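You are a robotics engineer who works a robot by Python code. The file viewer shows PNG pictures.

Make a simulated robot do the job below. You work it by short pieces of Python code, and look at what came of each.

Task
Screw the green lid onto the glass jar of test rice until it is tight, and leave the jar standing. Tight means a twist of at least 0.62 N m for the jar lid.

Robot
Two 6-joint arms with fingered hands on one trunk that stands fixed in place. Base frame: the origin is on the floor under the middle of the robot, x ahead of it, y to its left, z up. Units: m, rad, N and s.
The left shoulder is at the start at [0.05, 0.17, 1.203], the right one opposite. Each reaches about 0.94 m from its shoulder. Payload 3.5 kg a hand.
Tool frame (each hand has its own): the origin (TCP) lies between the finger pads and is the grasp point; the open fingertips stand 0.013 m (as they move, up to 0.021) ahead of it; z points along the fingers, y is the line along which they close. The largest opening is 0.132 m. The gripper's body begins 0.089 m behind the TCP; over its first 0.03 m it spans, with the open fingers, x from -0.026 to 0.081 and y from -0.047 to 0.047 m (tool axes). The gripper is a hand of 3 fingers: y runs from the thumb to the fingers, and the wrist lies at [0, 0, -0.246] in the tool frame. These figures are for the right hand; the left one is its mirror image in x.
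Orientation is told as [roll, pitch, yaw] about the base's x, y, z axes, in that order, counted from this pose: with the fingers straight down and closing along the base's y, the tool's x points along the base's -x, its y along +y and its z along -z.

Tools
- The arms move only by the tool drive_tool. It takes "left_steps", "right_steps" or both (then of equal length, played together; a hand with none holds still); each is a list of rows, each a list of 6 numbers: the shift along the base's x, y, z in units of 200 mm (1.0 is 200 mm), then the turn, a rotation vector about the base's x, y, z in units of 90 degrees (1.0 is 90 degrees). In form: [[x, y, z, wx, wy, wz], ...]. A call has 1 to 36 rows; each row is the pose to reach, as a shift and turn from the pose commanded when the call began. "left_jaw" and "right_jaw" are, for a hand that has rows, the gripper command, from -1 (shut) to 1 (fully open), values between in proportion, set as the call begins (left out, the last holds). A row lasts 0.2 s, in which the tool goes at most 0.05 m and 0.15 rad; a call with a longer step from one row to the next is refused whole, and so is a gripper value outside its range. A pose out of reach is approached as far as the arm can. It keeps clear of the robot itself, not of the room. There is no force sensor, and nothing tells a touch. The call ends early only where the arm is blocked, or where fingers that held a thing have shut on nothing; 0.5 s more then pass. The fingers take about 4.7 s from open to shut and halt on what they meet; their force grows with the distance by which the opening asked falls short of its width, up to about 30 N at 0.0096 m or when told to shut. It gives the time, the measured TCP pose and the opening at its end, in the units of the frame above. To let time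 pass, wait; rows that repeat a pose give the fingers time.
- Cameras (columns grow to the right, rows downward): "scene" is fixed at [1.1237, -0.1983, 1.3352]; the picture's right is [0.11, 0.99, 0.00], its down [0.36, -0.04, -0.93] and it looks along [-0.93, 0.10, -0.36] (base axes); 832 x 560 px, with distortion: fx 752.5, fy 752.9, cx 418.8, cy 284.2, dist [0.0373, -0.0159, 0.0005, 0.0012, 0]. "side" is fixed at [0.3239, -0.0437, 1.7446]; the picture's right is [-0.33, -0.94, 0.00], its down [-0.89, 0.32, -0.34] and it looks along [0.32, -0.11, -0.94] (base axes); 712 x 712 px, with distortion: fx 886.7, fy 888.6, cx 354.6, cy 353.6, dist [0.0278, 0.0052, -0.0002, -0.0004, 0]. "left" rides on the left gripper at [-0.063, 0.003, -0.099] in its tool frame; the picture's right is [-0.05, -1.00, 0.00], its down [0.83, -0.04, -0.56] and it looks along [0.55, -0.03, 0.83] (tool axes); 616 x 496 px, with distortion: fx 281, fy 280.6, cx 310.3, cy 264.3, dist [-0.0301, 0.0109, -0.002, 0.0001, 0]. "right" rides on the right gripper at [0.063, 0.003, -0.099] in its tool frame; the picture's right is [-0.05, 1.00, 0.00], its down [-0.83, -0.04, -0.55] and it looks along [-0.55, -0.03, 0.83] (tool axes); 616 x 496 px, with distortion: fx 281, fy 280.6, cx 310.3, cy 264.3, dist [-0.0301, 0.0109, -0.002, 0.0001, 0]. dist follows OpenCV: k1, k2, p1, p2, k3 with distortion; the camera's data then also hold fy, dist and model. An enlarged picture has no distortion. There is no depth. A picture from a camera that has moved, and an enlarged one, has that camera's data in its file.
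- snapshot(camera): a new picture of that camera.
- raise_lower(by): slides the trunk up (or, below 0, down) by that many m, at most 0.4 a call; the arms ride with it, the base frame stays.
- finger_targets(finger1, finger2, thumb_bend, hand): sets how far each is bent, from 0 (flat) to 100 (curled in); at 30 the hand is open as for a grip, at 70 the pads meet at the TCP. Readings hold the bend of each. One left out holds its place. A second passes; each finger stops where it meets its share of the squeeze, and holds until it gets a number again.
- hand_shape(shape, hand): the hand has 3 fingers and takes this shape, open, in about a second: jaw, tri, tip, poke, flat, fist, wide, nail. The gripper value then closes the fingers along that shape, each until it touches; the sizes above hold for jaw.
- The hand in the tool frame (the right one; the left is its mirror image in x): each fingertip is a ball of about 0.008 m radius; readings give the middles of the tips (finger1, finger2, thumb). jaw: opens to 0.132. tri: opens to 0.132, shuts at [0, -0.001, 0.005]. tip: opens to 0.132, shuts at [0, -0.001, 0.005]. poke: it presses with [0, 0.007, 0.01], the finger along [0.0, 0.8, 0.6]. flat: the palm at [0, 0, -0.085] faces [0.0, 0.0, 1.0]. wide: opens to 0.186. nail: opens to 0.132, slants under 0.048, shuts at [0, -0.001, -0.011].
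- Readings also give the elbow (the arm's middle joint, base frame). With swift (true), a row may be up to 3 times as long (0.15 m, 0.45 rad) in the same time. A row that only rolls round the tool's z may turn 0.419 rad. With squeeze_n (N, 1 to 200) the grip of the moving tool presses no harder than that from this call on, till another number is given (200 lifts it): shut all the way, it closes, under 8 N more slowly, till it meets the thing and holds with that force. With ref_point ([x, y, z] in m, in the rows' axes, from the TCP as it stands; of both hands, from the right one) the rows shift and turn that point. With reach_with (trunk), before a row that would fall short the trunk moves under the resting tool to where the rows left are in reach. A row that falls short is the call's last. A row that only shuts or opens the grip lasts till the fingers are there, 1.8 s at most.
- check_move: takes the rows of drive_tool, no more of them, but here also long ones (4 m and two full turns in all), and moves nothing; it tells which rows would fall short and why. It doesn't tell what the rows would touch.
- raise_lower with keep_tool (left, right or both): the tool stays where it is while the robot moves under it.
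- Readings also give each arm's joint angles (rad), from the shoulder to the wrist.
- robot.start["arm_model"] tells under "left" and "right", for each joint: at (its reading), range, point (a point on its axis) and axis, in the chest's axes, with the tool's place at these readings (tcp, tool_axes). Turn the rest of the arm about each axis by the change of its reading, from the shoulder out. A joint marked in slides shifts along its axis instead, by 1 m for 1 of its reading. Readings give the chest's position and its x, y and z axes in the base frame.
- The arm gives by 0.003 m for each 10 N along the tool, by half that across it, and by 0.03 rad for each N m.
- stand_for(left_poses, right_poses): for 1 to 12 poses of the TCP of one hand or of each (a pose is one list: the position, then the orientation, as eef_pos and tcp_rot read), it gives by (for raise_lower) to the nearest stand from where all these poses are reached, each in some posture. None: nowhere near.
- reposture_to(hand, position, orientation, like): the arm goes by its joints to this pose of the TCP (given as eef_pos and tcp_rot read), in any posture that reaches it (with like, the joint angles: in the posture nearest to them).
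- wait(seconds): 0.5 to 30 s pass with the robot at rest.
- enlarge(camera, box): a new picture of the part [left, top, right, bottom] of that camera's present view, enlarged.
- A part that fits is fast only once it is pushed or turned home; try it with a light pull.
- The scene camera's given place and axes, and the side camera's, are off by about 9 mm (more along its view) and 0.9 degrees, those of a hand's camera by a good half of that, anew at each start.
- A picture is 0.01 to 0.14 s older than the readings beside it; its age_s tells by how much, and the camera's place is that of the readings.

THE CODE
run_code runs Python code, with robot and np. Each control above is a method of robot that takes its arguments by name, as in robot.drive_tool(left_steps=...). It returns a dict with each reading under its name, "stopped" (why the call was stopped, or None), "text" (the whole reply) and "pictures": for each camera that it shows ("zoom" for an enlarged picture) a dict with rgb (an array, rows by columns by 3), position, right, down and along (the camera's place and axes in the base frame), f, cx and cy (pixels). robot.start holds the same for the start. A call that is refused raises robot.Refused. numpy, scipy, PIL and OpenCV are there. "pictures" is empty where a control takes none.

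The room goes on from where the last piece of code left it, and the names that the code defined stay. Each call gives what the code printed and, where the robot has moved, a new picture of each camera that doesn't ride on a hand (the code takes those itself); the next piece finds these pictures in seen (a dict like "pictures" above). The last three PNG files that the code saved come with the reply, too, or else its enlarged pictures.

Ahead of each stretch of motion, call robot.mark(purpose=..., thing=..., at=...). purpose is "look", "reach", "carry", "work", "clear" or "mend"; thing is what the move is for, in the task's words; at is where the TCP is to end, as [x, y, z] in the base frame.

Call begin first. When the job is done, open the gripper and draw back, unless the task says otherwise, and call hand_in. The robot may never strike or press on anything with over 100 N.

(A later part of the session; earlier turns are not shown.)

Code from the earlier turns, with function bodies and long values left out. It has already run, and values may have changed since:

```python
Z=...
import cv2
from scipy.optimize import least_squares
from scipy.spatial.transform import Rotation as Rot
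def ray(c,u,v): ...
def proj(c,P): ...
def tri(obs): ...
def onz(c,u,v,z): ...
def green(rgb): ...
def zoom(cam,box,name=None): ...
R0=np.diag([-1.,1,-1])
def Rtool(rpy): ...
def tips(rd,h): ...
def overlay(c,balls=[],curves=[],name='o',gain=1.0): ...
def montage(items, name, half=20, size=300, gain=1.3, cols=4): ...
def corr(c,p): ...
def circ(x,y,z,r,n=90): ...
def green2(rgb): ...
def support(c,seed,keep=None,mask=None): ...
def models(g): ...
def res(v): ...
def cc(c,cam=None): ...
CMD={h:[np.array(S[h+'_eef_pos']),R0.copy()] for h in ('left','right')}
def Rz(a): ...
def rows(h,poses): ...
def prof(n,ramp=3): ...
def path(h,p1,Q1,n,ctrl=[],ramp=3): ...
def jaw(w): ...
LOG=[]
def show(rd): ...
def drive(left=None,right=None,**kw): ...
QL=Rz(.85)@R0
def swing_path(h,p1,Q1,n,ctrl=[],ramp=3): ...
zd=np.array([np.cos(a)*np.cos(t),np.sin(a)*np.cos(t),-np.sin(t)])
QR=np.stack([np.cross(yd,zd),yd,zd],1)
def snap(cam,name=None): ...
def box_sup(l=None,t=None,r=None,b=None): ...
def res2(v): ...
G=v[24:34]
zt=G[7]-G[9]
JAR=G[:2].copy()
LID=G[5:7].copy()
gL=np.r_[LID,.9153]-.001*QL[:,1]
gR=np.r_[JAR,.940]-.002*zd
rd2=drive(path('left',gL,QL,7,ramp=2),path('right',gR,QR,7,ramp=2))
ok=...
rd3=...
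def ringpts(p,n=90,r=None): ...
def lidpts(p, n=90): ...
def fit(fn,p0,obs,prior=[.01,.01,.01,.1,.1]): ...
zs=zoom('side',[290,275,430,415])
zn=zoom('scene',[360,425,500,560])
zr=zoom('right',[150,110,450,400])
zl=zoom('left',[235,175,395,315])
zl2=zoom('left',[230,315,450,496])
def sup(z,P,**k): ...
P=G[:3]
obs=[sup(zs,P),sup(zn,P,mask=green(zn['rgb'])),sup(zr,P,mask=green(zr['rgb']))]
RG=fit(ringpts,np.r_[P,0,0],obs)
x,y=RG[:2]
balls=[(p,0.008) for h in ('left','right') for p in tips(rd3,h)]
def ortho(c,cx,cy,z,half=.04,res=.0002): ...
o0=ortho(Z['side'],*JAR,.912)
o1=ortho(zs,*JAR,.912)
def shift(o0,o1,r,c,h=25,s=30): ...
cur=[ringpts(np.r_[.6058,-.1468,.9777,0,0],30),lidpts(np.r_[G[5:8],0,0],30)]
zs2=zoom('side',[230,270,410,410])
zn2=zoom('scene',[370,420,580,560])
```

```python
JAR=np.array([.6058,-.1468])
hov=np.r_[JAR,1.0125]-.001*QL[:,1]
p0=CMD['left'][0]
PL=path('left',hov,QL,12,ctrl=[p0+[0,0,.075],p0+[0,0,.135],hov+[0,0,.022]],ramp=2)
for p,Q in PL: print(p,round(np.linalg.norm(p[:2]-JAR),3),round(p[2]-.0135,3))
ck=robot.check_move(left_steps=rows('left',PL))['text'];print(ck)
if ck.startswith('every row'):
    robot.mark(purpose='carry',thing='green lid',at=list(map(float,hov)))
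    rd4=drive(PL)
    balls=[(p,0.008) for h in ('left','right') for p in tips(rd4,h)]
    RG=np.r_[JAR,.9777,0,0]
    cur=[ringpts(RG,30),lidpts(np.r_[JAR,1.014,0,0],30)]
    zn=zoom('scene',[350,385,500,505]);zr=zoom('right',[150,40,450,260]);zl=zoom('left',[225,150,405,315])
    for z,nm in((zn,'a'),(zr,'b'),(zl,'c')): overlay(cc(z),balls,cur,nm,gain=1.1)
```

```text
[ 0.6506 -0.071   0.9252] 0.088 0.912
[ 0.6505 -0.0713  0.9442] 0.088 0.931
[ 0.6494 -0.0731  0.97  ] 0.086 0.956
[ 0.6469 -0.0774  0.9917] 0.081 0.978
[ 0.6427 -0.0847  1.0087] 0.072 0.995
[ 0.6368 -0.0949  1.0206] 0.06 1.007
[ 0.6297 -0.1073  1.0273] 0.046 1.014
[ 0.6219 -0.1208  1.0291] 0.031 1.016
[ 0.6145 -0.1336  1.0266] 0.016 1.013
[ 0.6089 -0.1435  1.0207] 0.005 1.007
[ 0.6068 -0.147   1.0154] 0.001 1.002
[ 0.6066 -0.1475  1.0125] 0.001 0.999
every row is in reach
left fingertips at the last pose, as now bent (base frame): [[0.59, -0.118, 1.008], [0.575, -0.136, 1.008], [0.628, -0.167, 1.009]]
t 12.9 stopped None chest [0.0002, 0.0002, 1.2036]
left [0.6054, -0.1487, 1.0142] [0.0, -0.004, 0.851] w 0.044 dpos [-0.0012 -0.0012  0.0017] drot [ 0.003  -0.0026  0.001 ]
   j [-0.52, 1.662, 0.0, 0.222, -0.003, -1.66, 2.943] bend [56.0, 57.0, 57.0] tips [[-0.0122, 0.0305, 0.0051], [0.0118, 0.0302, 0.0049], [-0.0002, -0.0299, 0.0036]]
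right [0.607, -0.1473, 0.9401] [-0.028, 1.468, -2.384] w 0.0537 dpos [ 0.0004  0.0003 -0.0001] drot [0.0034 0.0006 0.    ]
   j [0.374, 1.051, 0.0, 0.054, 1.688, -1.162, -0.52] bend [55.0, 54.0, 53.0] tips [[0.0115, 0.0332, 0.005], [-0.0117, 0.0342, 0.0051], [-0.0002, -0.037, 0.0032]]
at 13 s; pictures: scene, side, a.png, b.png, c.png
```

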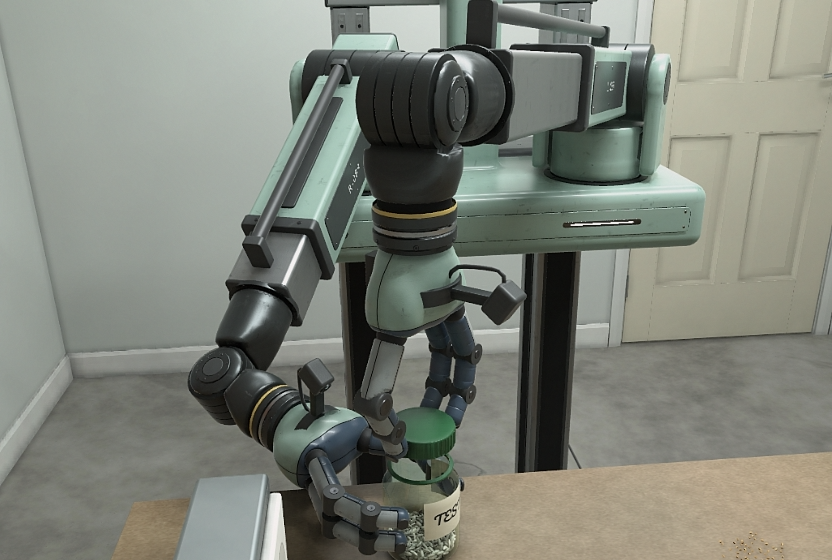

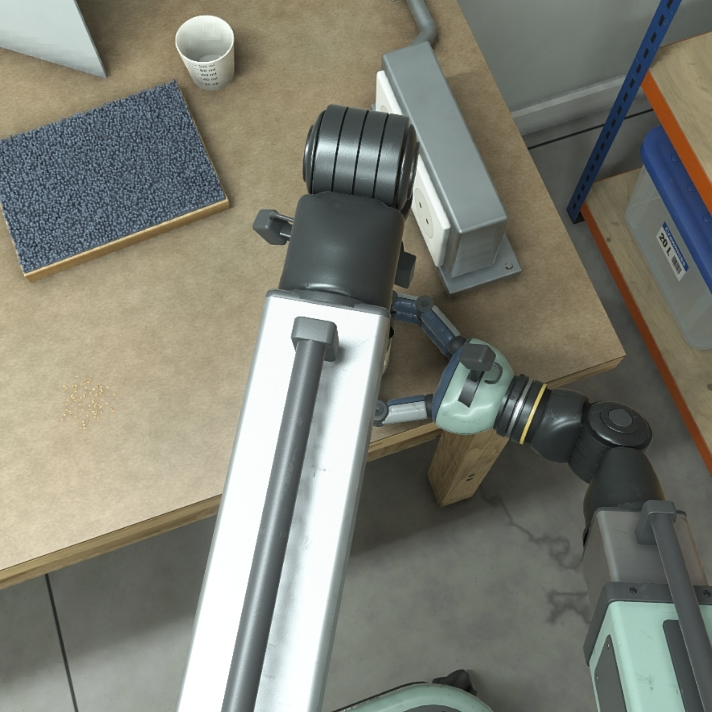

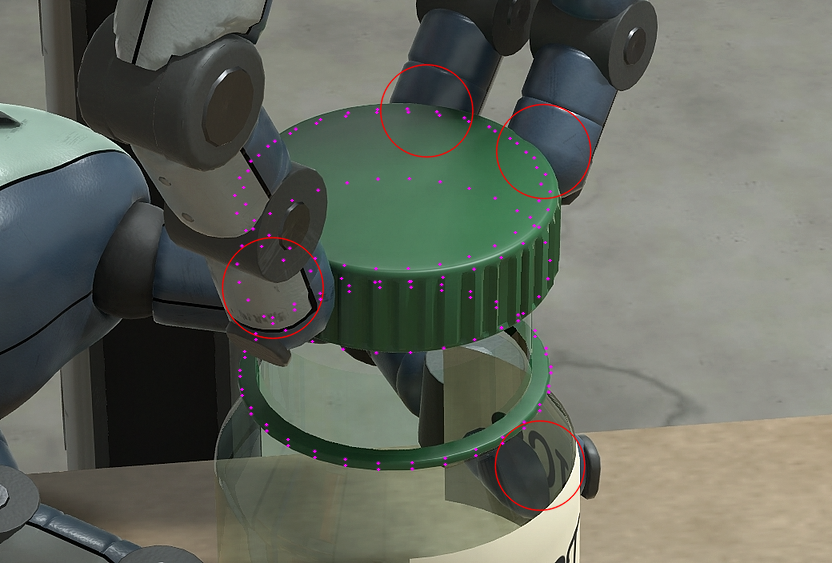

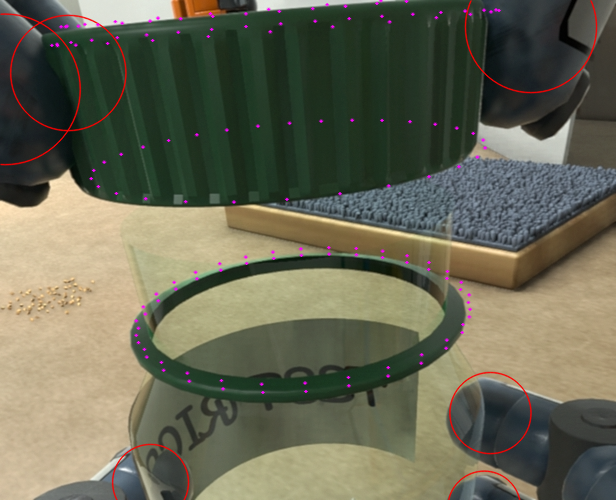

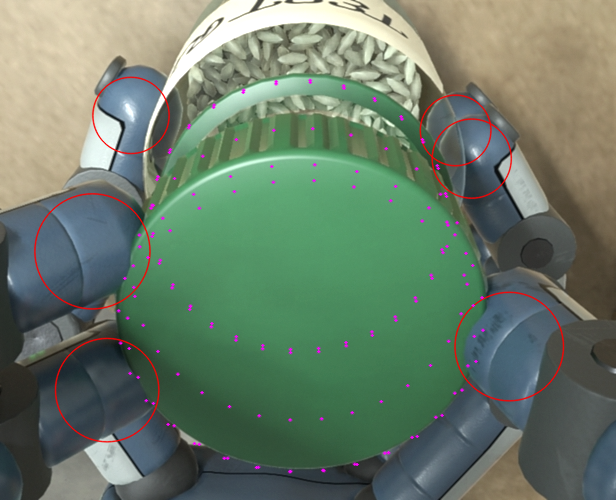

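```python
seat=hov+[.0006,-.0011,-.0155]
robot.mark(purpose='carry',thing='green lid',at=list(map(float,seat)))
rd5=drive(path('left',seat,QL,5,ctrl=[hov+[.0006,-.0011,-.003],hov+[.0006,-.0011,-.01]],ramp=1))
def look(rd,zl_top,gain=1.2):
    global zn,zr,zl
    balls=[(p,0.008) for h in ('left','right') for p in tips(rd,h)]
    cur=[ringpts(RG,30),lidpts(np.r_[JAR,zl_top,0,0],30)]
    zn=zoom('scene',[330,400,510,560]);zr=zoom('right',[150,60,450,300]);zl=zoom('left',[225,150,405,315])
    for z,nm in((zn,'a'),(zr,'b'),(zl,'c')): overlay(cc(z),balls,cur,nm,gain=gain)
    return zn,zr,zl
V5=look(rd5,.9995)
```

```text
t 14.1 stopped None chest [-0.0001, 0.0002, 1.2037]
left [0.6054, -0.149, 0.9991] [0.0, -0.004, 0.851] w 0.0439 dpos [-0.0018 -0.0004  0.0021] drot [ 0.003  -0.0026  0.001 ]
   j [-0.522, 1.637, 0.0, 0.222, -0.003, -1.637, 2.944] bend [56.0, 57.0, 57.0] tips [[-0.0122, 0.0305, 0.0051], [0.0118, 0.0302, 0.0049], [-0.0002, -0.0299, 0.0036]]
right [0.607, -0.1475, 0.9401] [-0.021, 1.463, -2.378] w 0.0537 dpos [ 0.0004  0.0001 -0.0001] drot [-0.0006  0.0038 -0.0009]
   j [0.374, 1.051, 0.0, 0.056, 1.686, -1.161, -0.52] bend [55.0, 54.0, 53.0] tips [[0.0115, 0.0332, 0.005], [-0.0117, 0.0342, 0.0051], [-0.0002, -0.037, 0.0032]]
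at 14 s; pictures: scene, side, a.png, b.png, c.png
```

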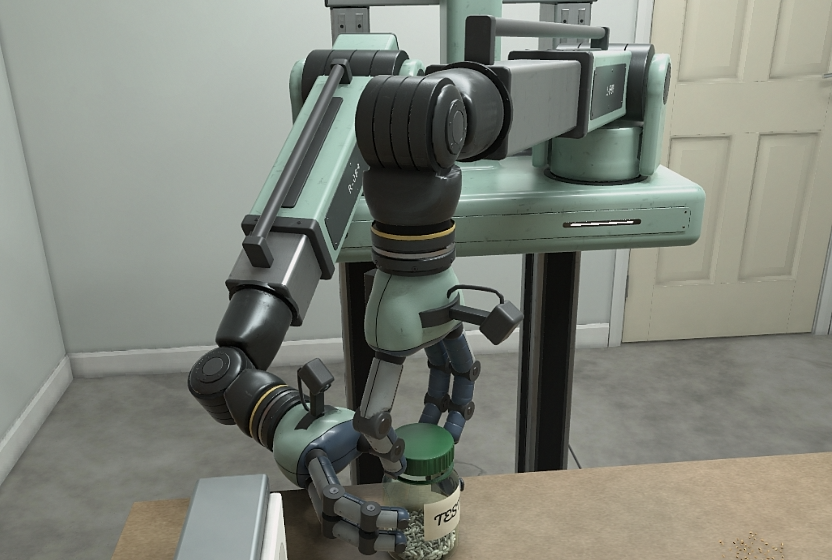

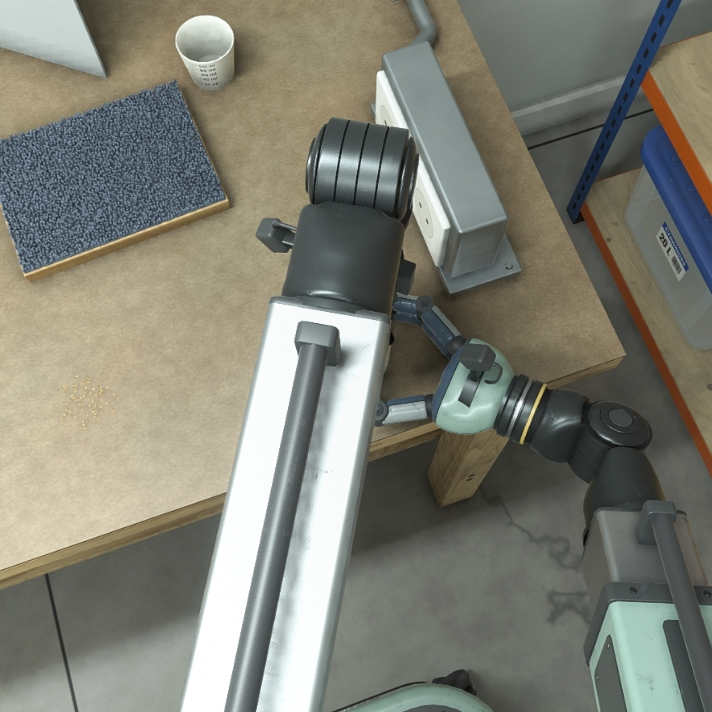

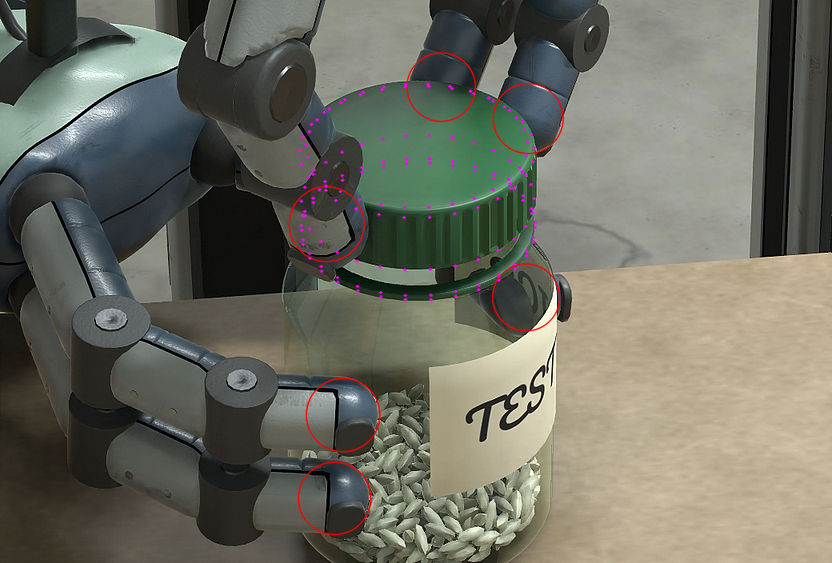

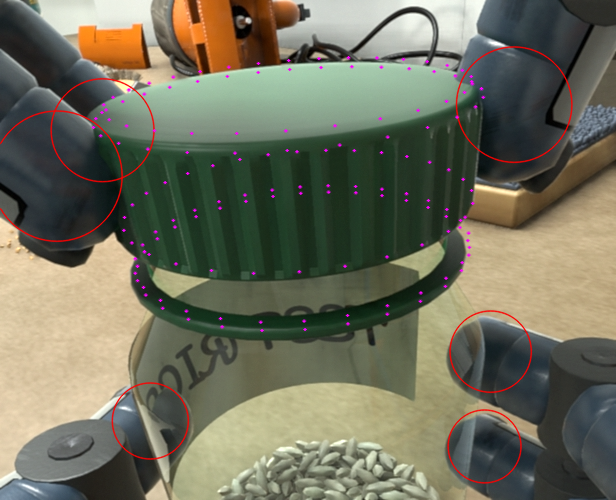

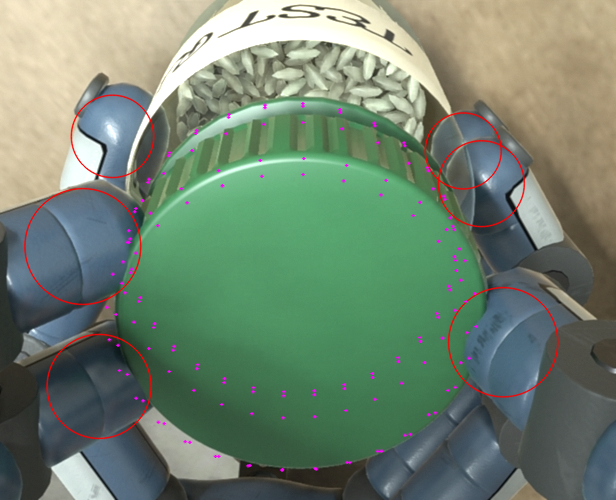

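```python
seat2=seat+[0,0,-.0045]
robot.mark(purpose='carry',thing='green lid',at=list(map(float,seat2)))
rd6=drive(path('left',seat2,QL,2,ramp=0))
V6=look(rd6,.9955)
```

```text
t 14.7 stopped None chest [-0.0004, 0.0002, 1.2038]
left [0.6063, -0.1487, 0.9989] [0.0, -0.006, 0.851] w 0.0442 dpos [-0.0009 -0.0001  0.0064] drot [ 0.0045 -0.004   0.001 ]
   j [-0.522, 1.635, 0.0, 0.222, -0.003, -1.635, 2.944] bend [56.0, 57.0, 57.0] tips [[-0.0122, 0.0305, 0.0051], [0.0118, 0.0302, 0.0049], [-0.0002, -0.0299, 0.0036]]
right [0.6068, -0.1474, 0.9401] [-0.019, 1.465, -2.376] w 0.0537 dpos [ 0.0002  0.0002 -0.0001] drot [ 0.0007  0.0022 -0.0009]
   j [0.374, 1.049, 0.0, 0.056, 1.688, -1.161, -0.522] bend [55.0, 54.0, 53.0] tips [[0.0115, 0.0332, 0.005], [-0.0117, 0.0342, 0.0051], [-0.0002, -0.037, 0.0032]]
at 15 s; pictures: scene, side, a.png, b.png, c.png
```

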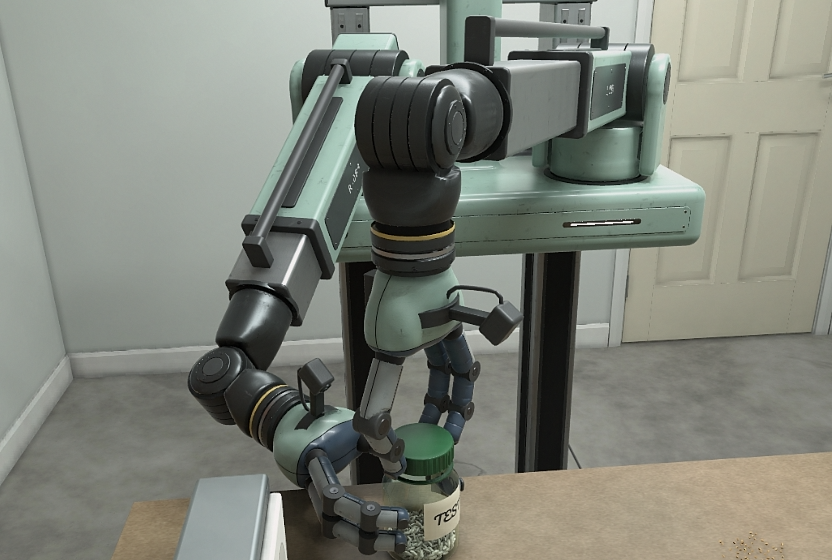

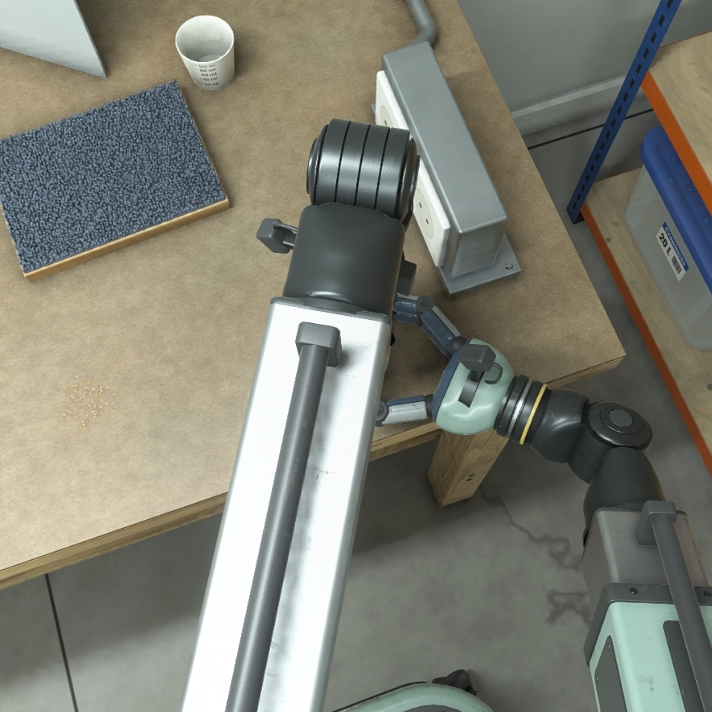

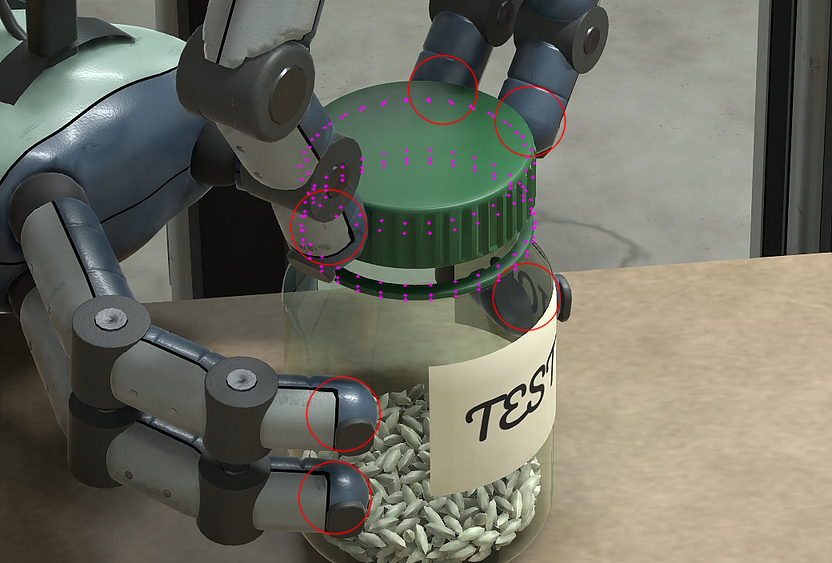

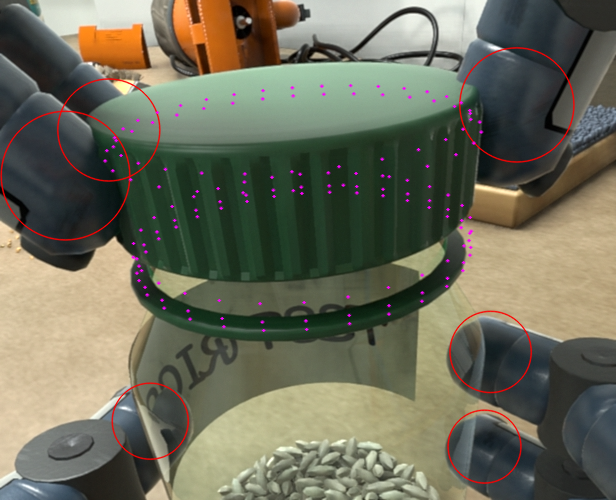

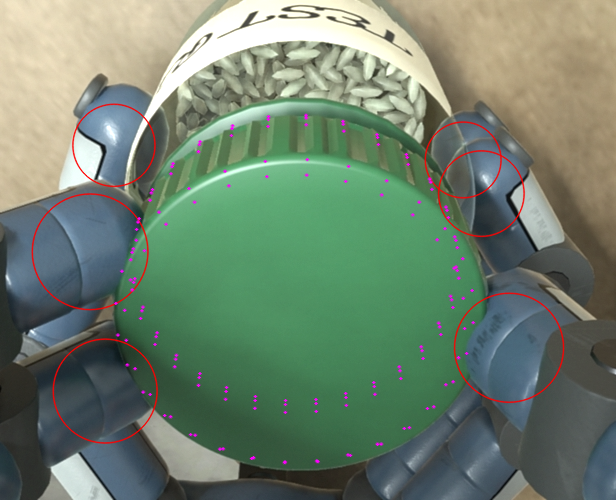

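```python
CEN=(CMD['left'][0]+.001*QL[:,1])[:2];YAW=.85
def turn(dang,z1,n,ramp=1,**kw):
    global YAW
    z0=CMD['left'][0][2];P=[]
    for s in prof(n,ramp):
        Q=Rz(YAW+dang*s)@R0;P.append((np.r_[CEN,z0+(z1-z0)*s]-.001*Q[:,1],Q))
    p0=CMD['left'][0]
    st=[list(map(float,np.r_[(p-p0)/.2,0,0,dang*s/(np.pi/2)])) for (p,_),s in zip(P,prof(n,ramp))]
    rd=robot.drive_tool(left_steps=st,**kw)
    CMD['left']=list(P[-1]);YAW+=dang;LOG.append(rd);show(rd)
    if rd['stopped']: print(rd['text'])
    return rd
robot.mark(purpose='work',thing='green lid',at=list(map(float,np.r_[CEN,.9925])))
try:
    rd7=turn(-3.6,.9925,14)
except robot.Refused as e:
    print('refused',e); rd7=turn(-3.6,.9925,26)
V7=look(rd7,.9975)
```

```text
t 18.0 stopped None chest [-0.0002, 0.0003, 1.2036]
left [0.6056, -0.1449, 0.9961] [0.008, 0.002, -2.749] w 0.0442 dpos [-0.0004  0.0021  0.0036] drot [-0.0066 -0.0049  0.001 ]
   j [-0.515, 1.634, 0.0, 0.218, 0.005, -1.625, -0.661] bend [57.0, 57.0, 57.0] tips [[-0.012, 0.0302, 0.0055], [0.0128, 0.0285, 0.0051], [-0.0002, -0.0299, 0.0036]]
right [0.6072, -0.148, 0.9397] [-0.031, 1.466, -2.389] w 0.0534 dpos [ 0.0006 -0.0004 -0.0005] drot [ 0.0023  0.0023 -0.002 ]
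   j [0.375, 1.049, 0.0, 0.054, 1.688, -1.162, -0.52] bend [55.0, 54.0, 53.0] tips [[0.0115, 0.0332, 0.005], [-0.0117, 0.0342, 0.0051], [-0.0002, -0.037, 0.0032]]
at 18 s; pictures: scene, side, a.png, b.png, c.png
```

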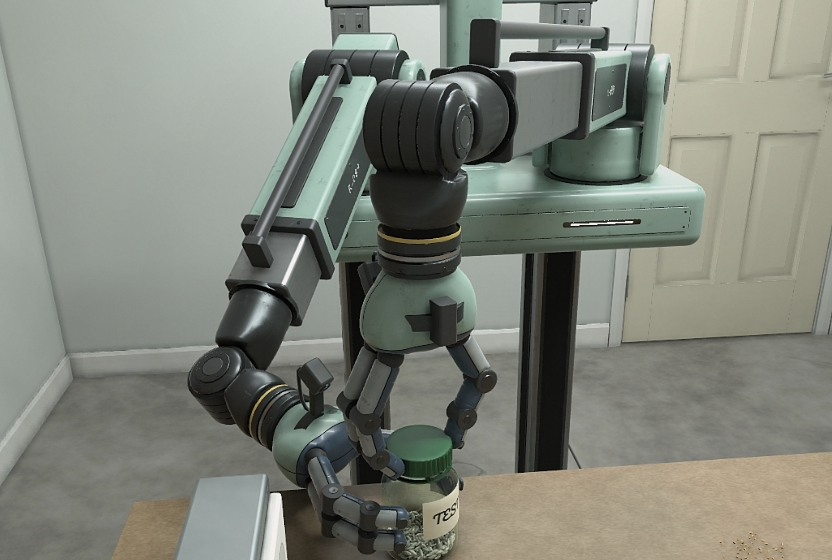

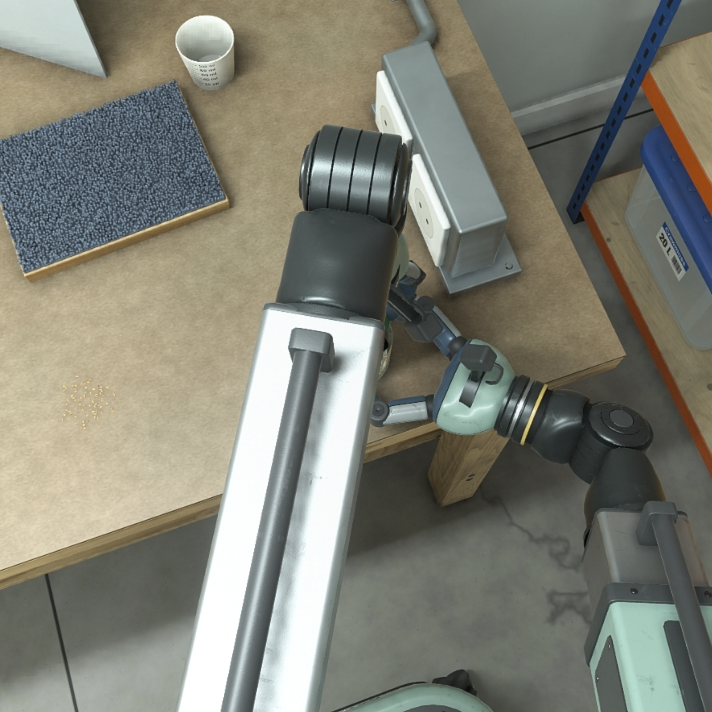

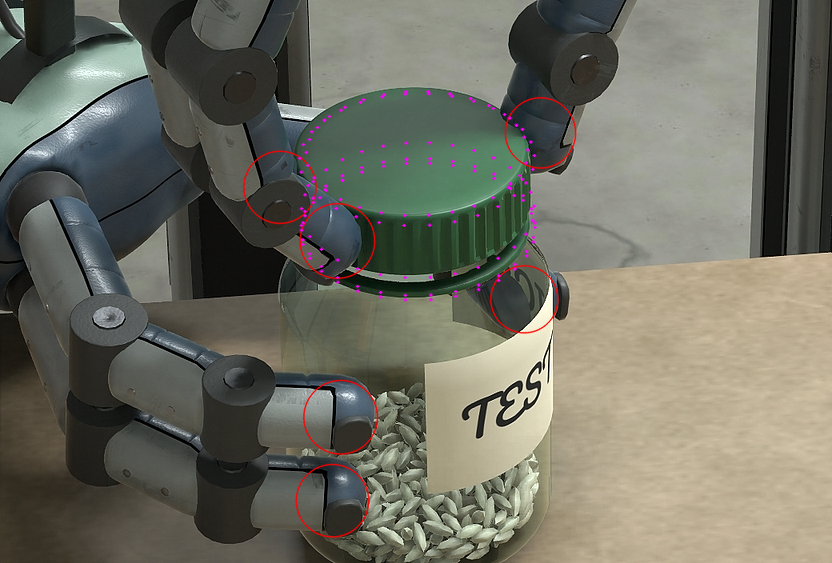

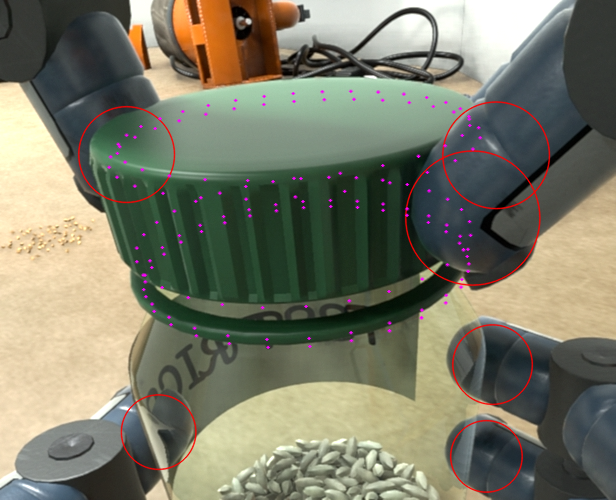

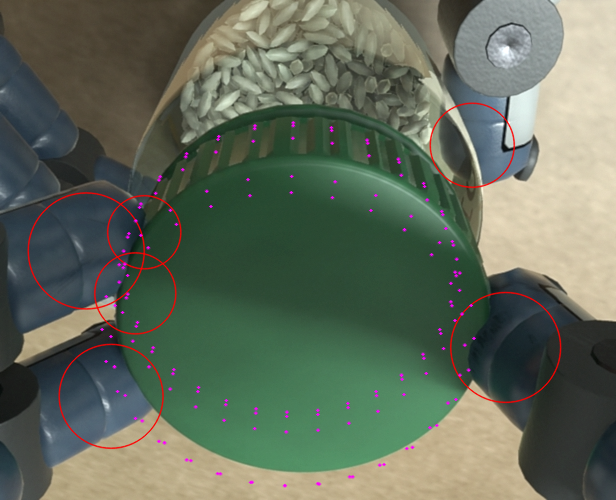

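```python
CEN=CEN+[.0003,.0007]
robot.mark(purpose='work',thing='green lid',at=list(map(float,np.r_[CEN,.9918])))
try:
    rd8=turn(-1.25,.9918,7)
except robot.Refused as e:
    print('refused',e); rd8=turn(-1.25,.9918,10)
V8=look(rd8,.9965)
```

```text
t 19.9 stopped None chest [-0.0, 0.0001, 1.2036]
left [0.6054, -0.1471, 0.9944] [0.006, -0.002, 2.311] w 0.0438 dpos [-0.0021 -0.0006  0.0026] drot [-0.0025  0.0058  0.0278]
   j [-0.517, 1.632, 0.0, 0.222, 0.005, -1.634, -1.883] bend [56.0, 58.0, 57.0] tips [[-0.012, 0.0317, 0.0053], [0.0128, 0.0285, 0.0051], [-0.0002, -0.0299, 0.0036]]
right [0.6065, -0.1472, 0.9393] [-0.024, 1.467, -2.404] w 0.0529 dpos [-0.0001  0.0004 -0.0009] drot [ 0.0024  0.0011 -0.0239]
   j [0.365, 1.045, 0.0, 0.051, 1.709, -1.133, -0.531] bend [56.0, 56.0, 53.0] tips [[0.0116, 0.0313, 0.0039], [-0.0118, 0.0322, 0.004], [-0.0002, -0.037, 0.0032]]
at 20 s; pictures: scene, side, a.png, b.png, c.png
```

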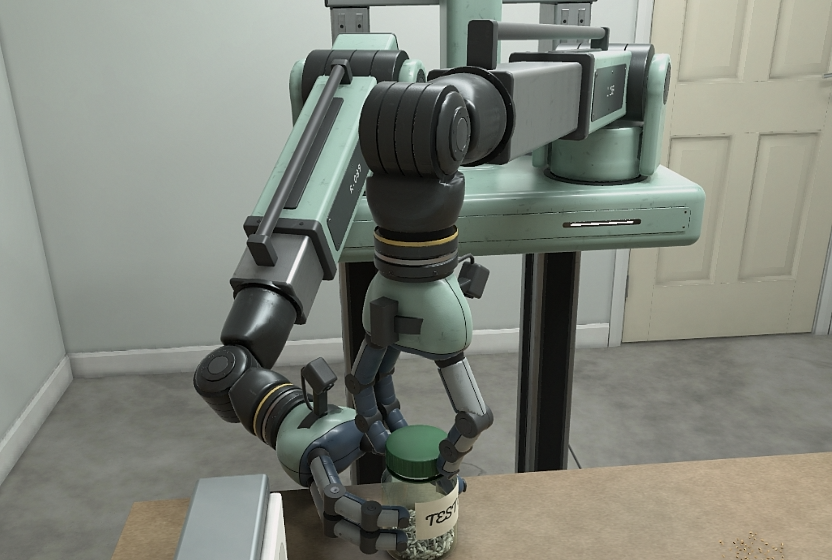

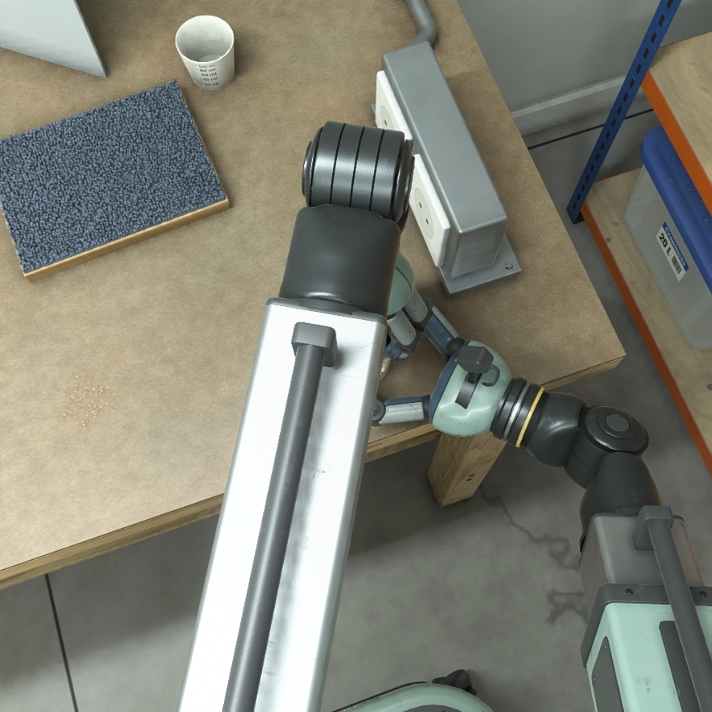

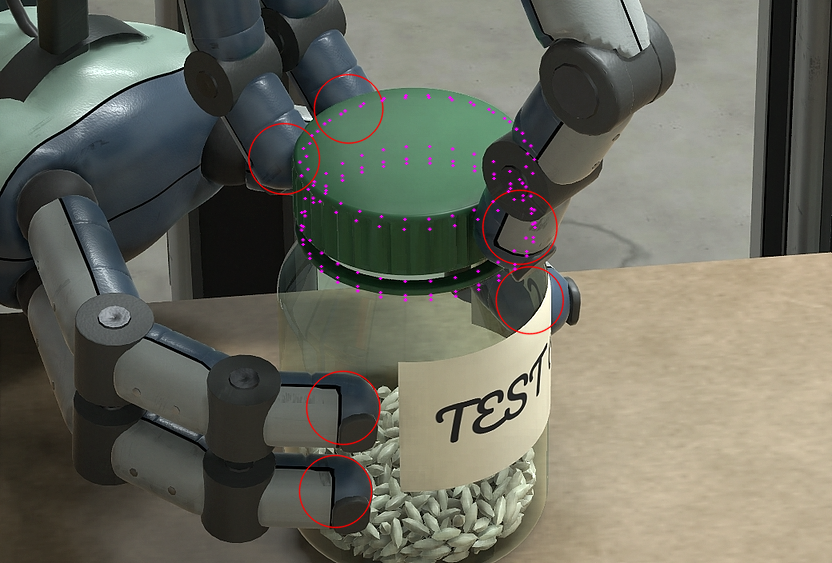

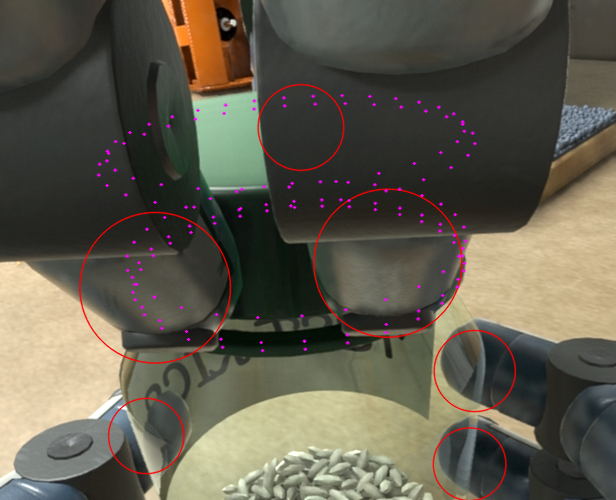

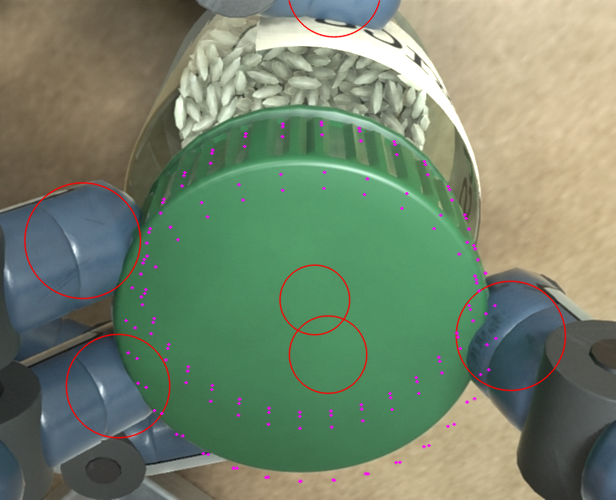

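```python
pL,QLn=CMD['left'];pR=CMD['right'][0]
upL=pL+[-.01,.06,.13];backR=pR-.085*zd+[0,0,.012]
print(robot.check_move(left_steps=rows('left',path('left',upL,QLn,8)),right_steps=rows('right',path('right',backR,QR,8)))['text'])
robot.mark(purpose='clear',thing='green lid',at=list(map(float,pL+[0,0,.05])))
rd9=drive([(pL,QLn)],left_jaw=jaw(.074))
if rd9['left_grip_width']>.068 and not rd9['stopped']:
    rd10=drive(path('left',pL+[0,0,.05],QLn,7,ramp=1),[(pR,QR)]*7,right_jaw=jaw(.09))
    if rd10['right_grip_width']>.08 and not rd10['stopped']:
        robot.mark(purpose='clear',thing='glass jar',at=list(map(float,backR)))
        rd11=drive(path('left',upL,QLn,8,ctrl=[pL+[0,0,.1]],ramp=2),path('right',backR,QR,8,ramp=2))
zn=zoom('scene',[330,400,510,560],'a');zr=zoom('right',[200,70,420,270],'b');zs=zoom('side',[290,275,430,415],'c')
```

```text
every row is in reach
left fingertips at the last pose, as now bent (base frame): [[0.565, -0.098, 1.117], [0.583, -0.114, 1.117], [0.619, -0.067, 1.118]]
right fingertips at the last pose, as now bent (base frame): [[0.574, -0.226, 0.972], [0.572, -0.228, 0.949], [0.524, -0.178, 0.96]]
t 21.2 stopped None chest [0.0002, 0.0002, 1.2036]
left [0.6059, -0.1469, 0.9939] [-0.005, -0.005, 2.282] w 0.0742 dpos [-0.0016 -0.0004  0.0021] drot [ 0.0071 -0.0005 -0.0012]
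   j [-0.518, 1.627, 0.0, 0.222, -0.005, -1.63, -1.911] bend [47.0, 47.0, 47.0] tips [[-0.0122, 0.046, 0.0046], [0.0119, 0.0461, 0.0054], [-0.0001, -0.0452, 0.0039]]
right [0.6073, -0.1475, 0.9392] [-0.029, 1.466, -2.386] w 0.0527 dpos [ 0.0007  0.0001 -0.001 ] drot [ 0.0021  0.0022 -0.001 ]
   j [0.374, 1.051, 0.0, 0.054, 1.688, -1.162, -0.52] bend [56.0, 55.0, 53.0] tips [[0.0123, 0.0316, 0.0048], [-0.0119, 0.0325, 0.005], [0.0004, -0.0358, 0.0039]]
t 23.2 stopped None chest [0.0001, 0.0002, 1.2036]
left [0.6067, -0.1458, 1.0419] [-0.005, -0.004, 2.282] w 0.0741 dpos [-0.0008  0.0007  0.0001] drot [ 0.0063 -0.0012 -0.0012]
   j [-0.517, 1.705, 0.0, 0.227, -0.005, -1.707, -1.913] bend [47.0, 47.0, 47.0] tips [[-0.0122, 0.046, 0.0046], [0.012, 0.045, 0.0044], [-0.0001, -0.0452, 0.0039]]
right [0.6072, -0.1474, 0.9393] [-0.029, 1.466, -2.386] w 0.0892 dpos [ 0.0006  0.0002 -0.0009] drot [ 0.0021  0.0022 -0.001 ]
   j [0.374, 1.051, 0.0, 0.054, 1.688, -1.162, -0.52] bend [43.0, 43.0, 43.0] tips [[0.0124, 0.0526, 0.0054], [-0.012, 0.0526, 0.0048], [0.0008, -0.0536, 0.0047]]
t 25.4 stopped None chest [-0.0, 0.0002, 1.2036]
left [0.5962, -0.0855, 1.122] [-0.005, -0.004, 2.282] w 0.0741 dpos [-0.0013  0.001   0.0002] drot [ 0.0063 -0.0012 -0.0012]
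   j [-0.438, 1.84, 0.0, 0.206, -0.005, -1.841, -1.991] bend [47.0, 47.0, 47.0] tips [[-0.0122, 0.046, 0.0046], [0.012, 0.045, 0.0044], [-0.0001, -0.0452, 0.0039]]
right [0.5475, -0.2087, 0.9611] [-0.027, 1.466, -2.385] w 0.0892 dpos [ 0.0007 -0.0014  0.    ] drot [ 0.002  0.002 -0.002]
   j [0.574, 1.063, 0.0, 0.023, 1.58, -1.335, -0.496] bend [43.0, 43.0, 43.0] tips [[0.0124, 0.0526, 0.0054], [-0.012, 0.0526, 0.0048], [0.0008, -0.0536, 0.0047]]
at 25 s; pictures: scene, side, a.png, b.png, c.png
```

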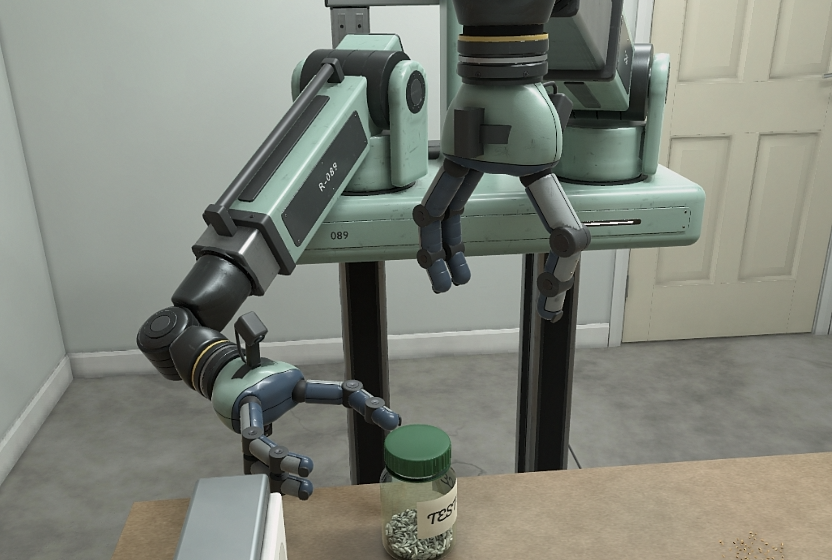

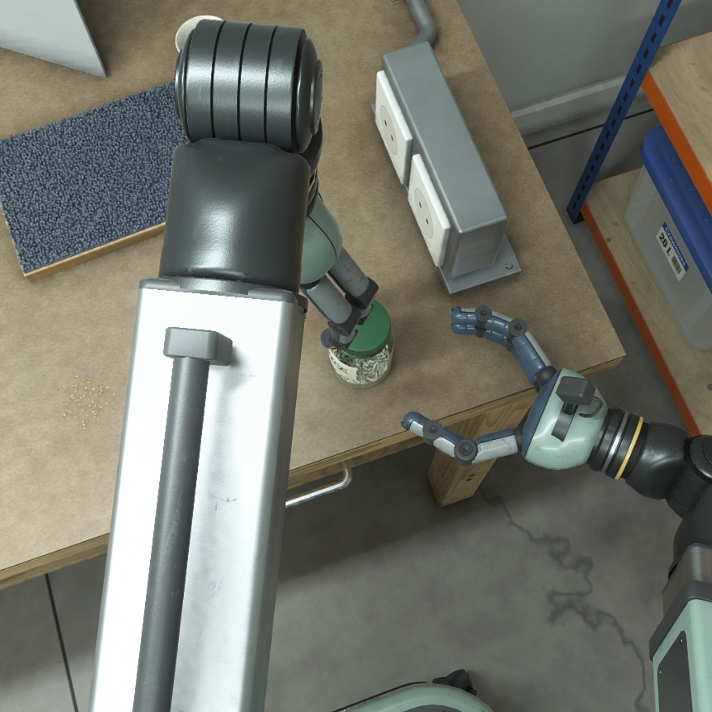

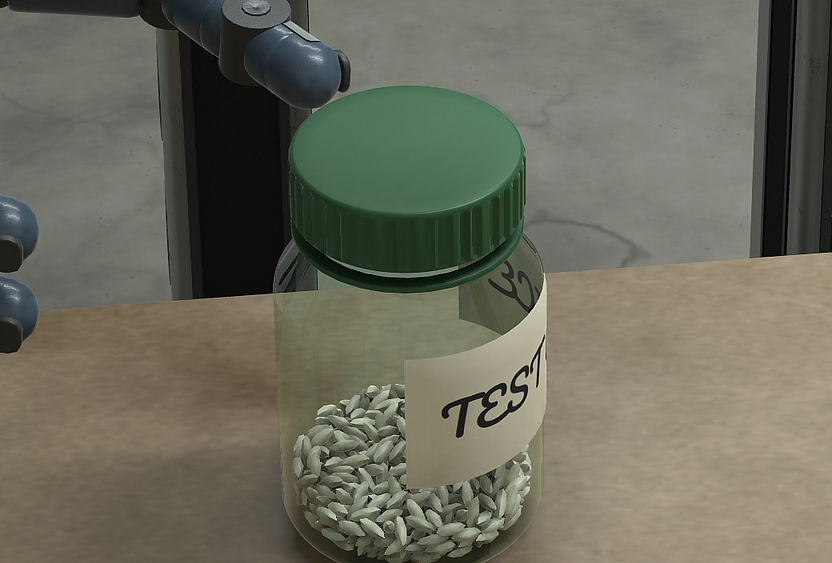

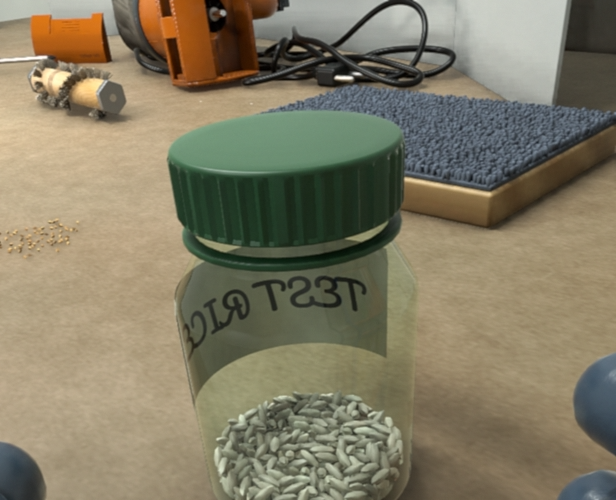

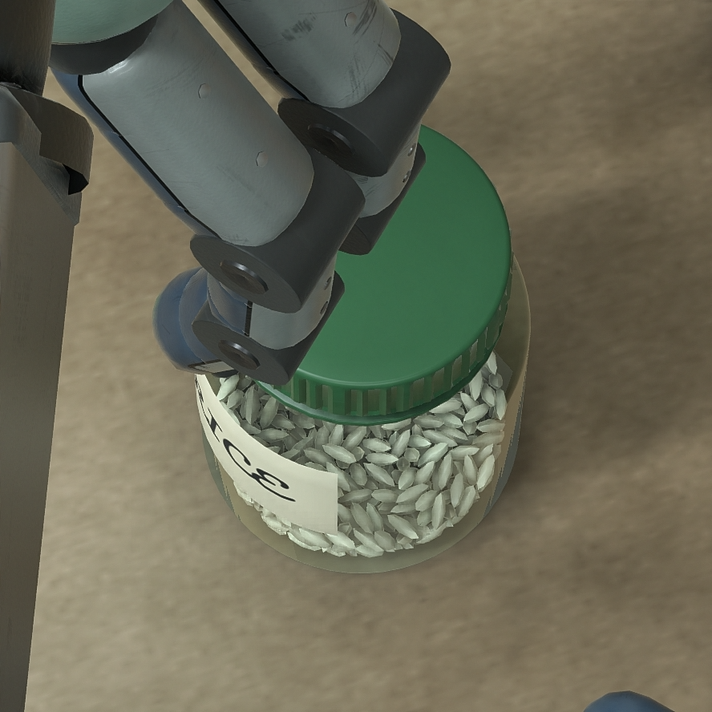

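Request:
hand_in()

```text
Handed in.
```

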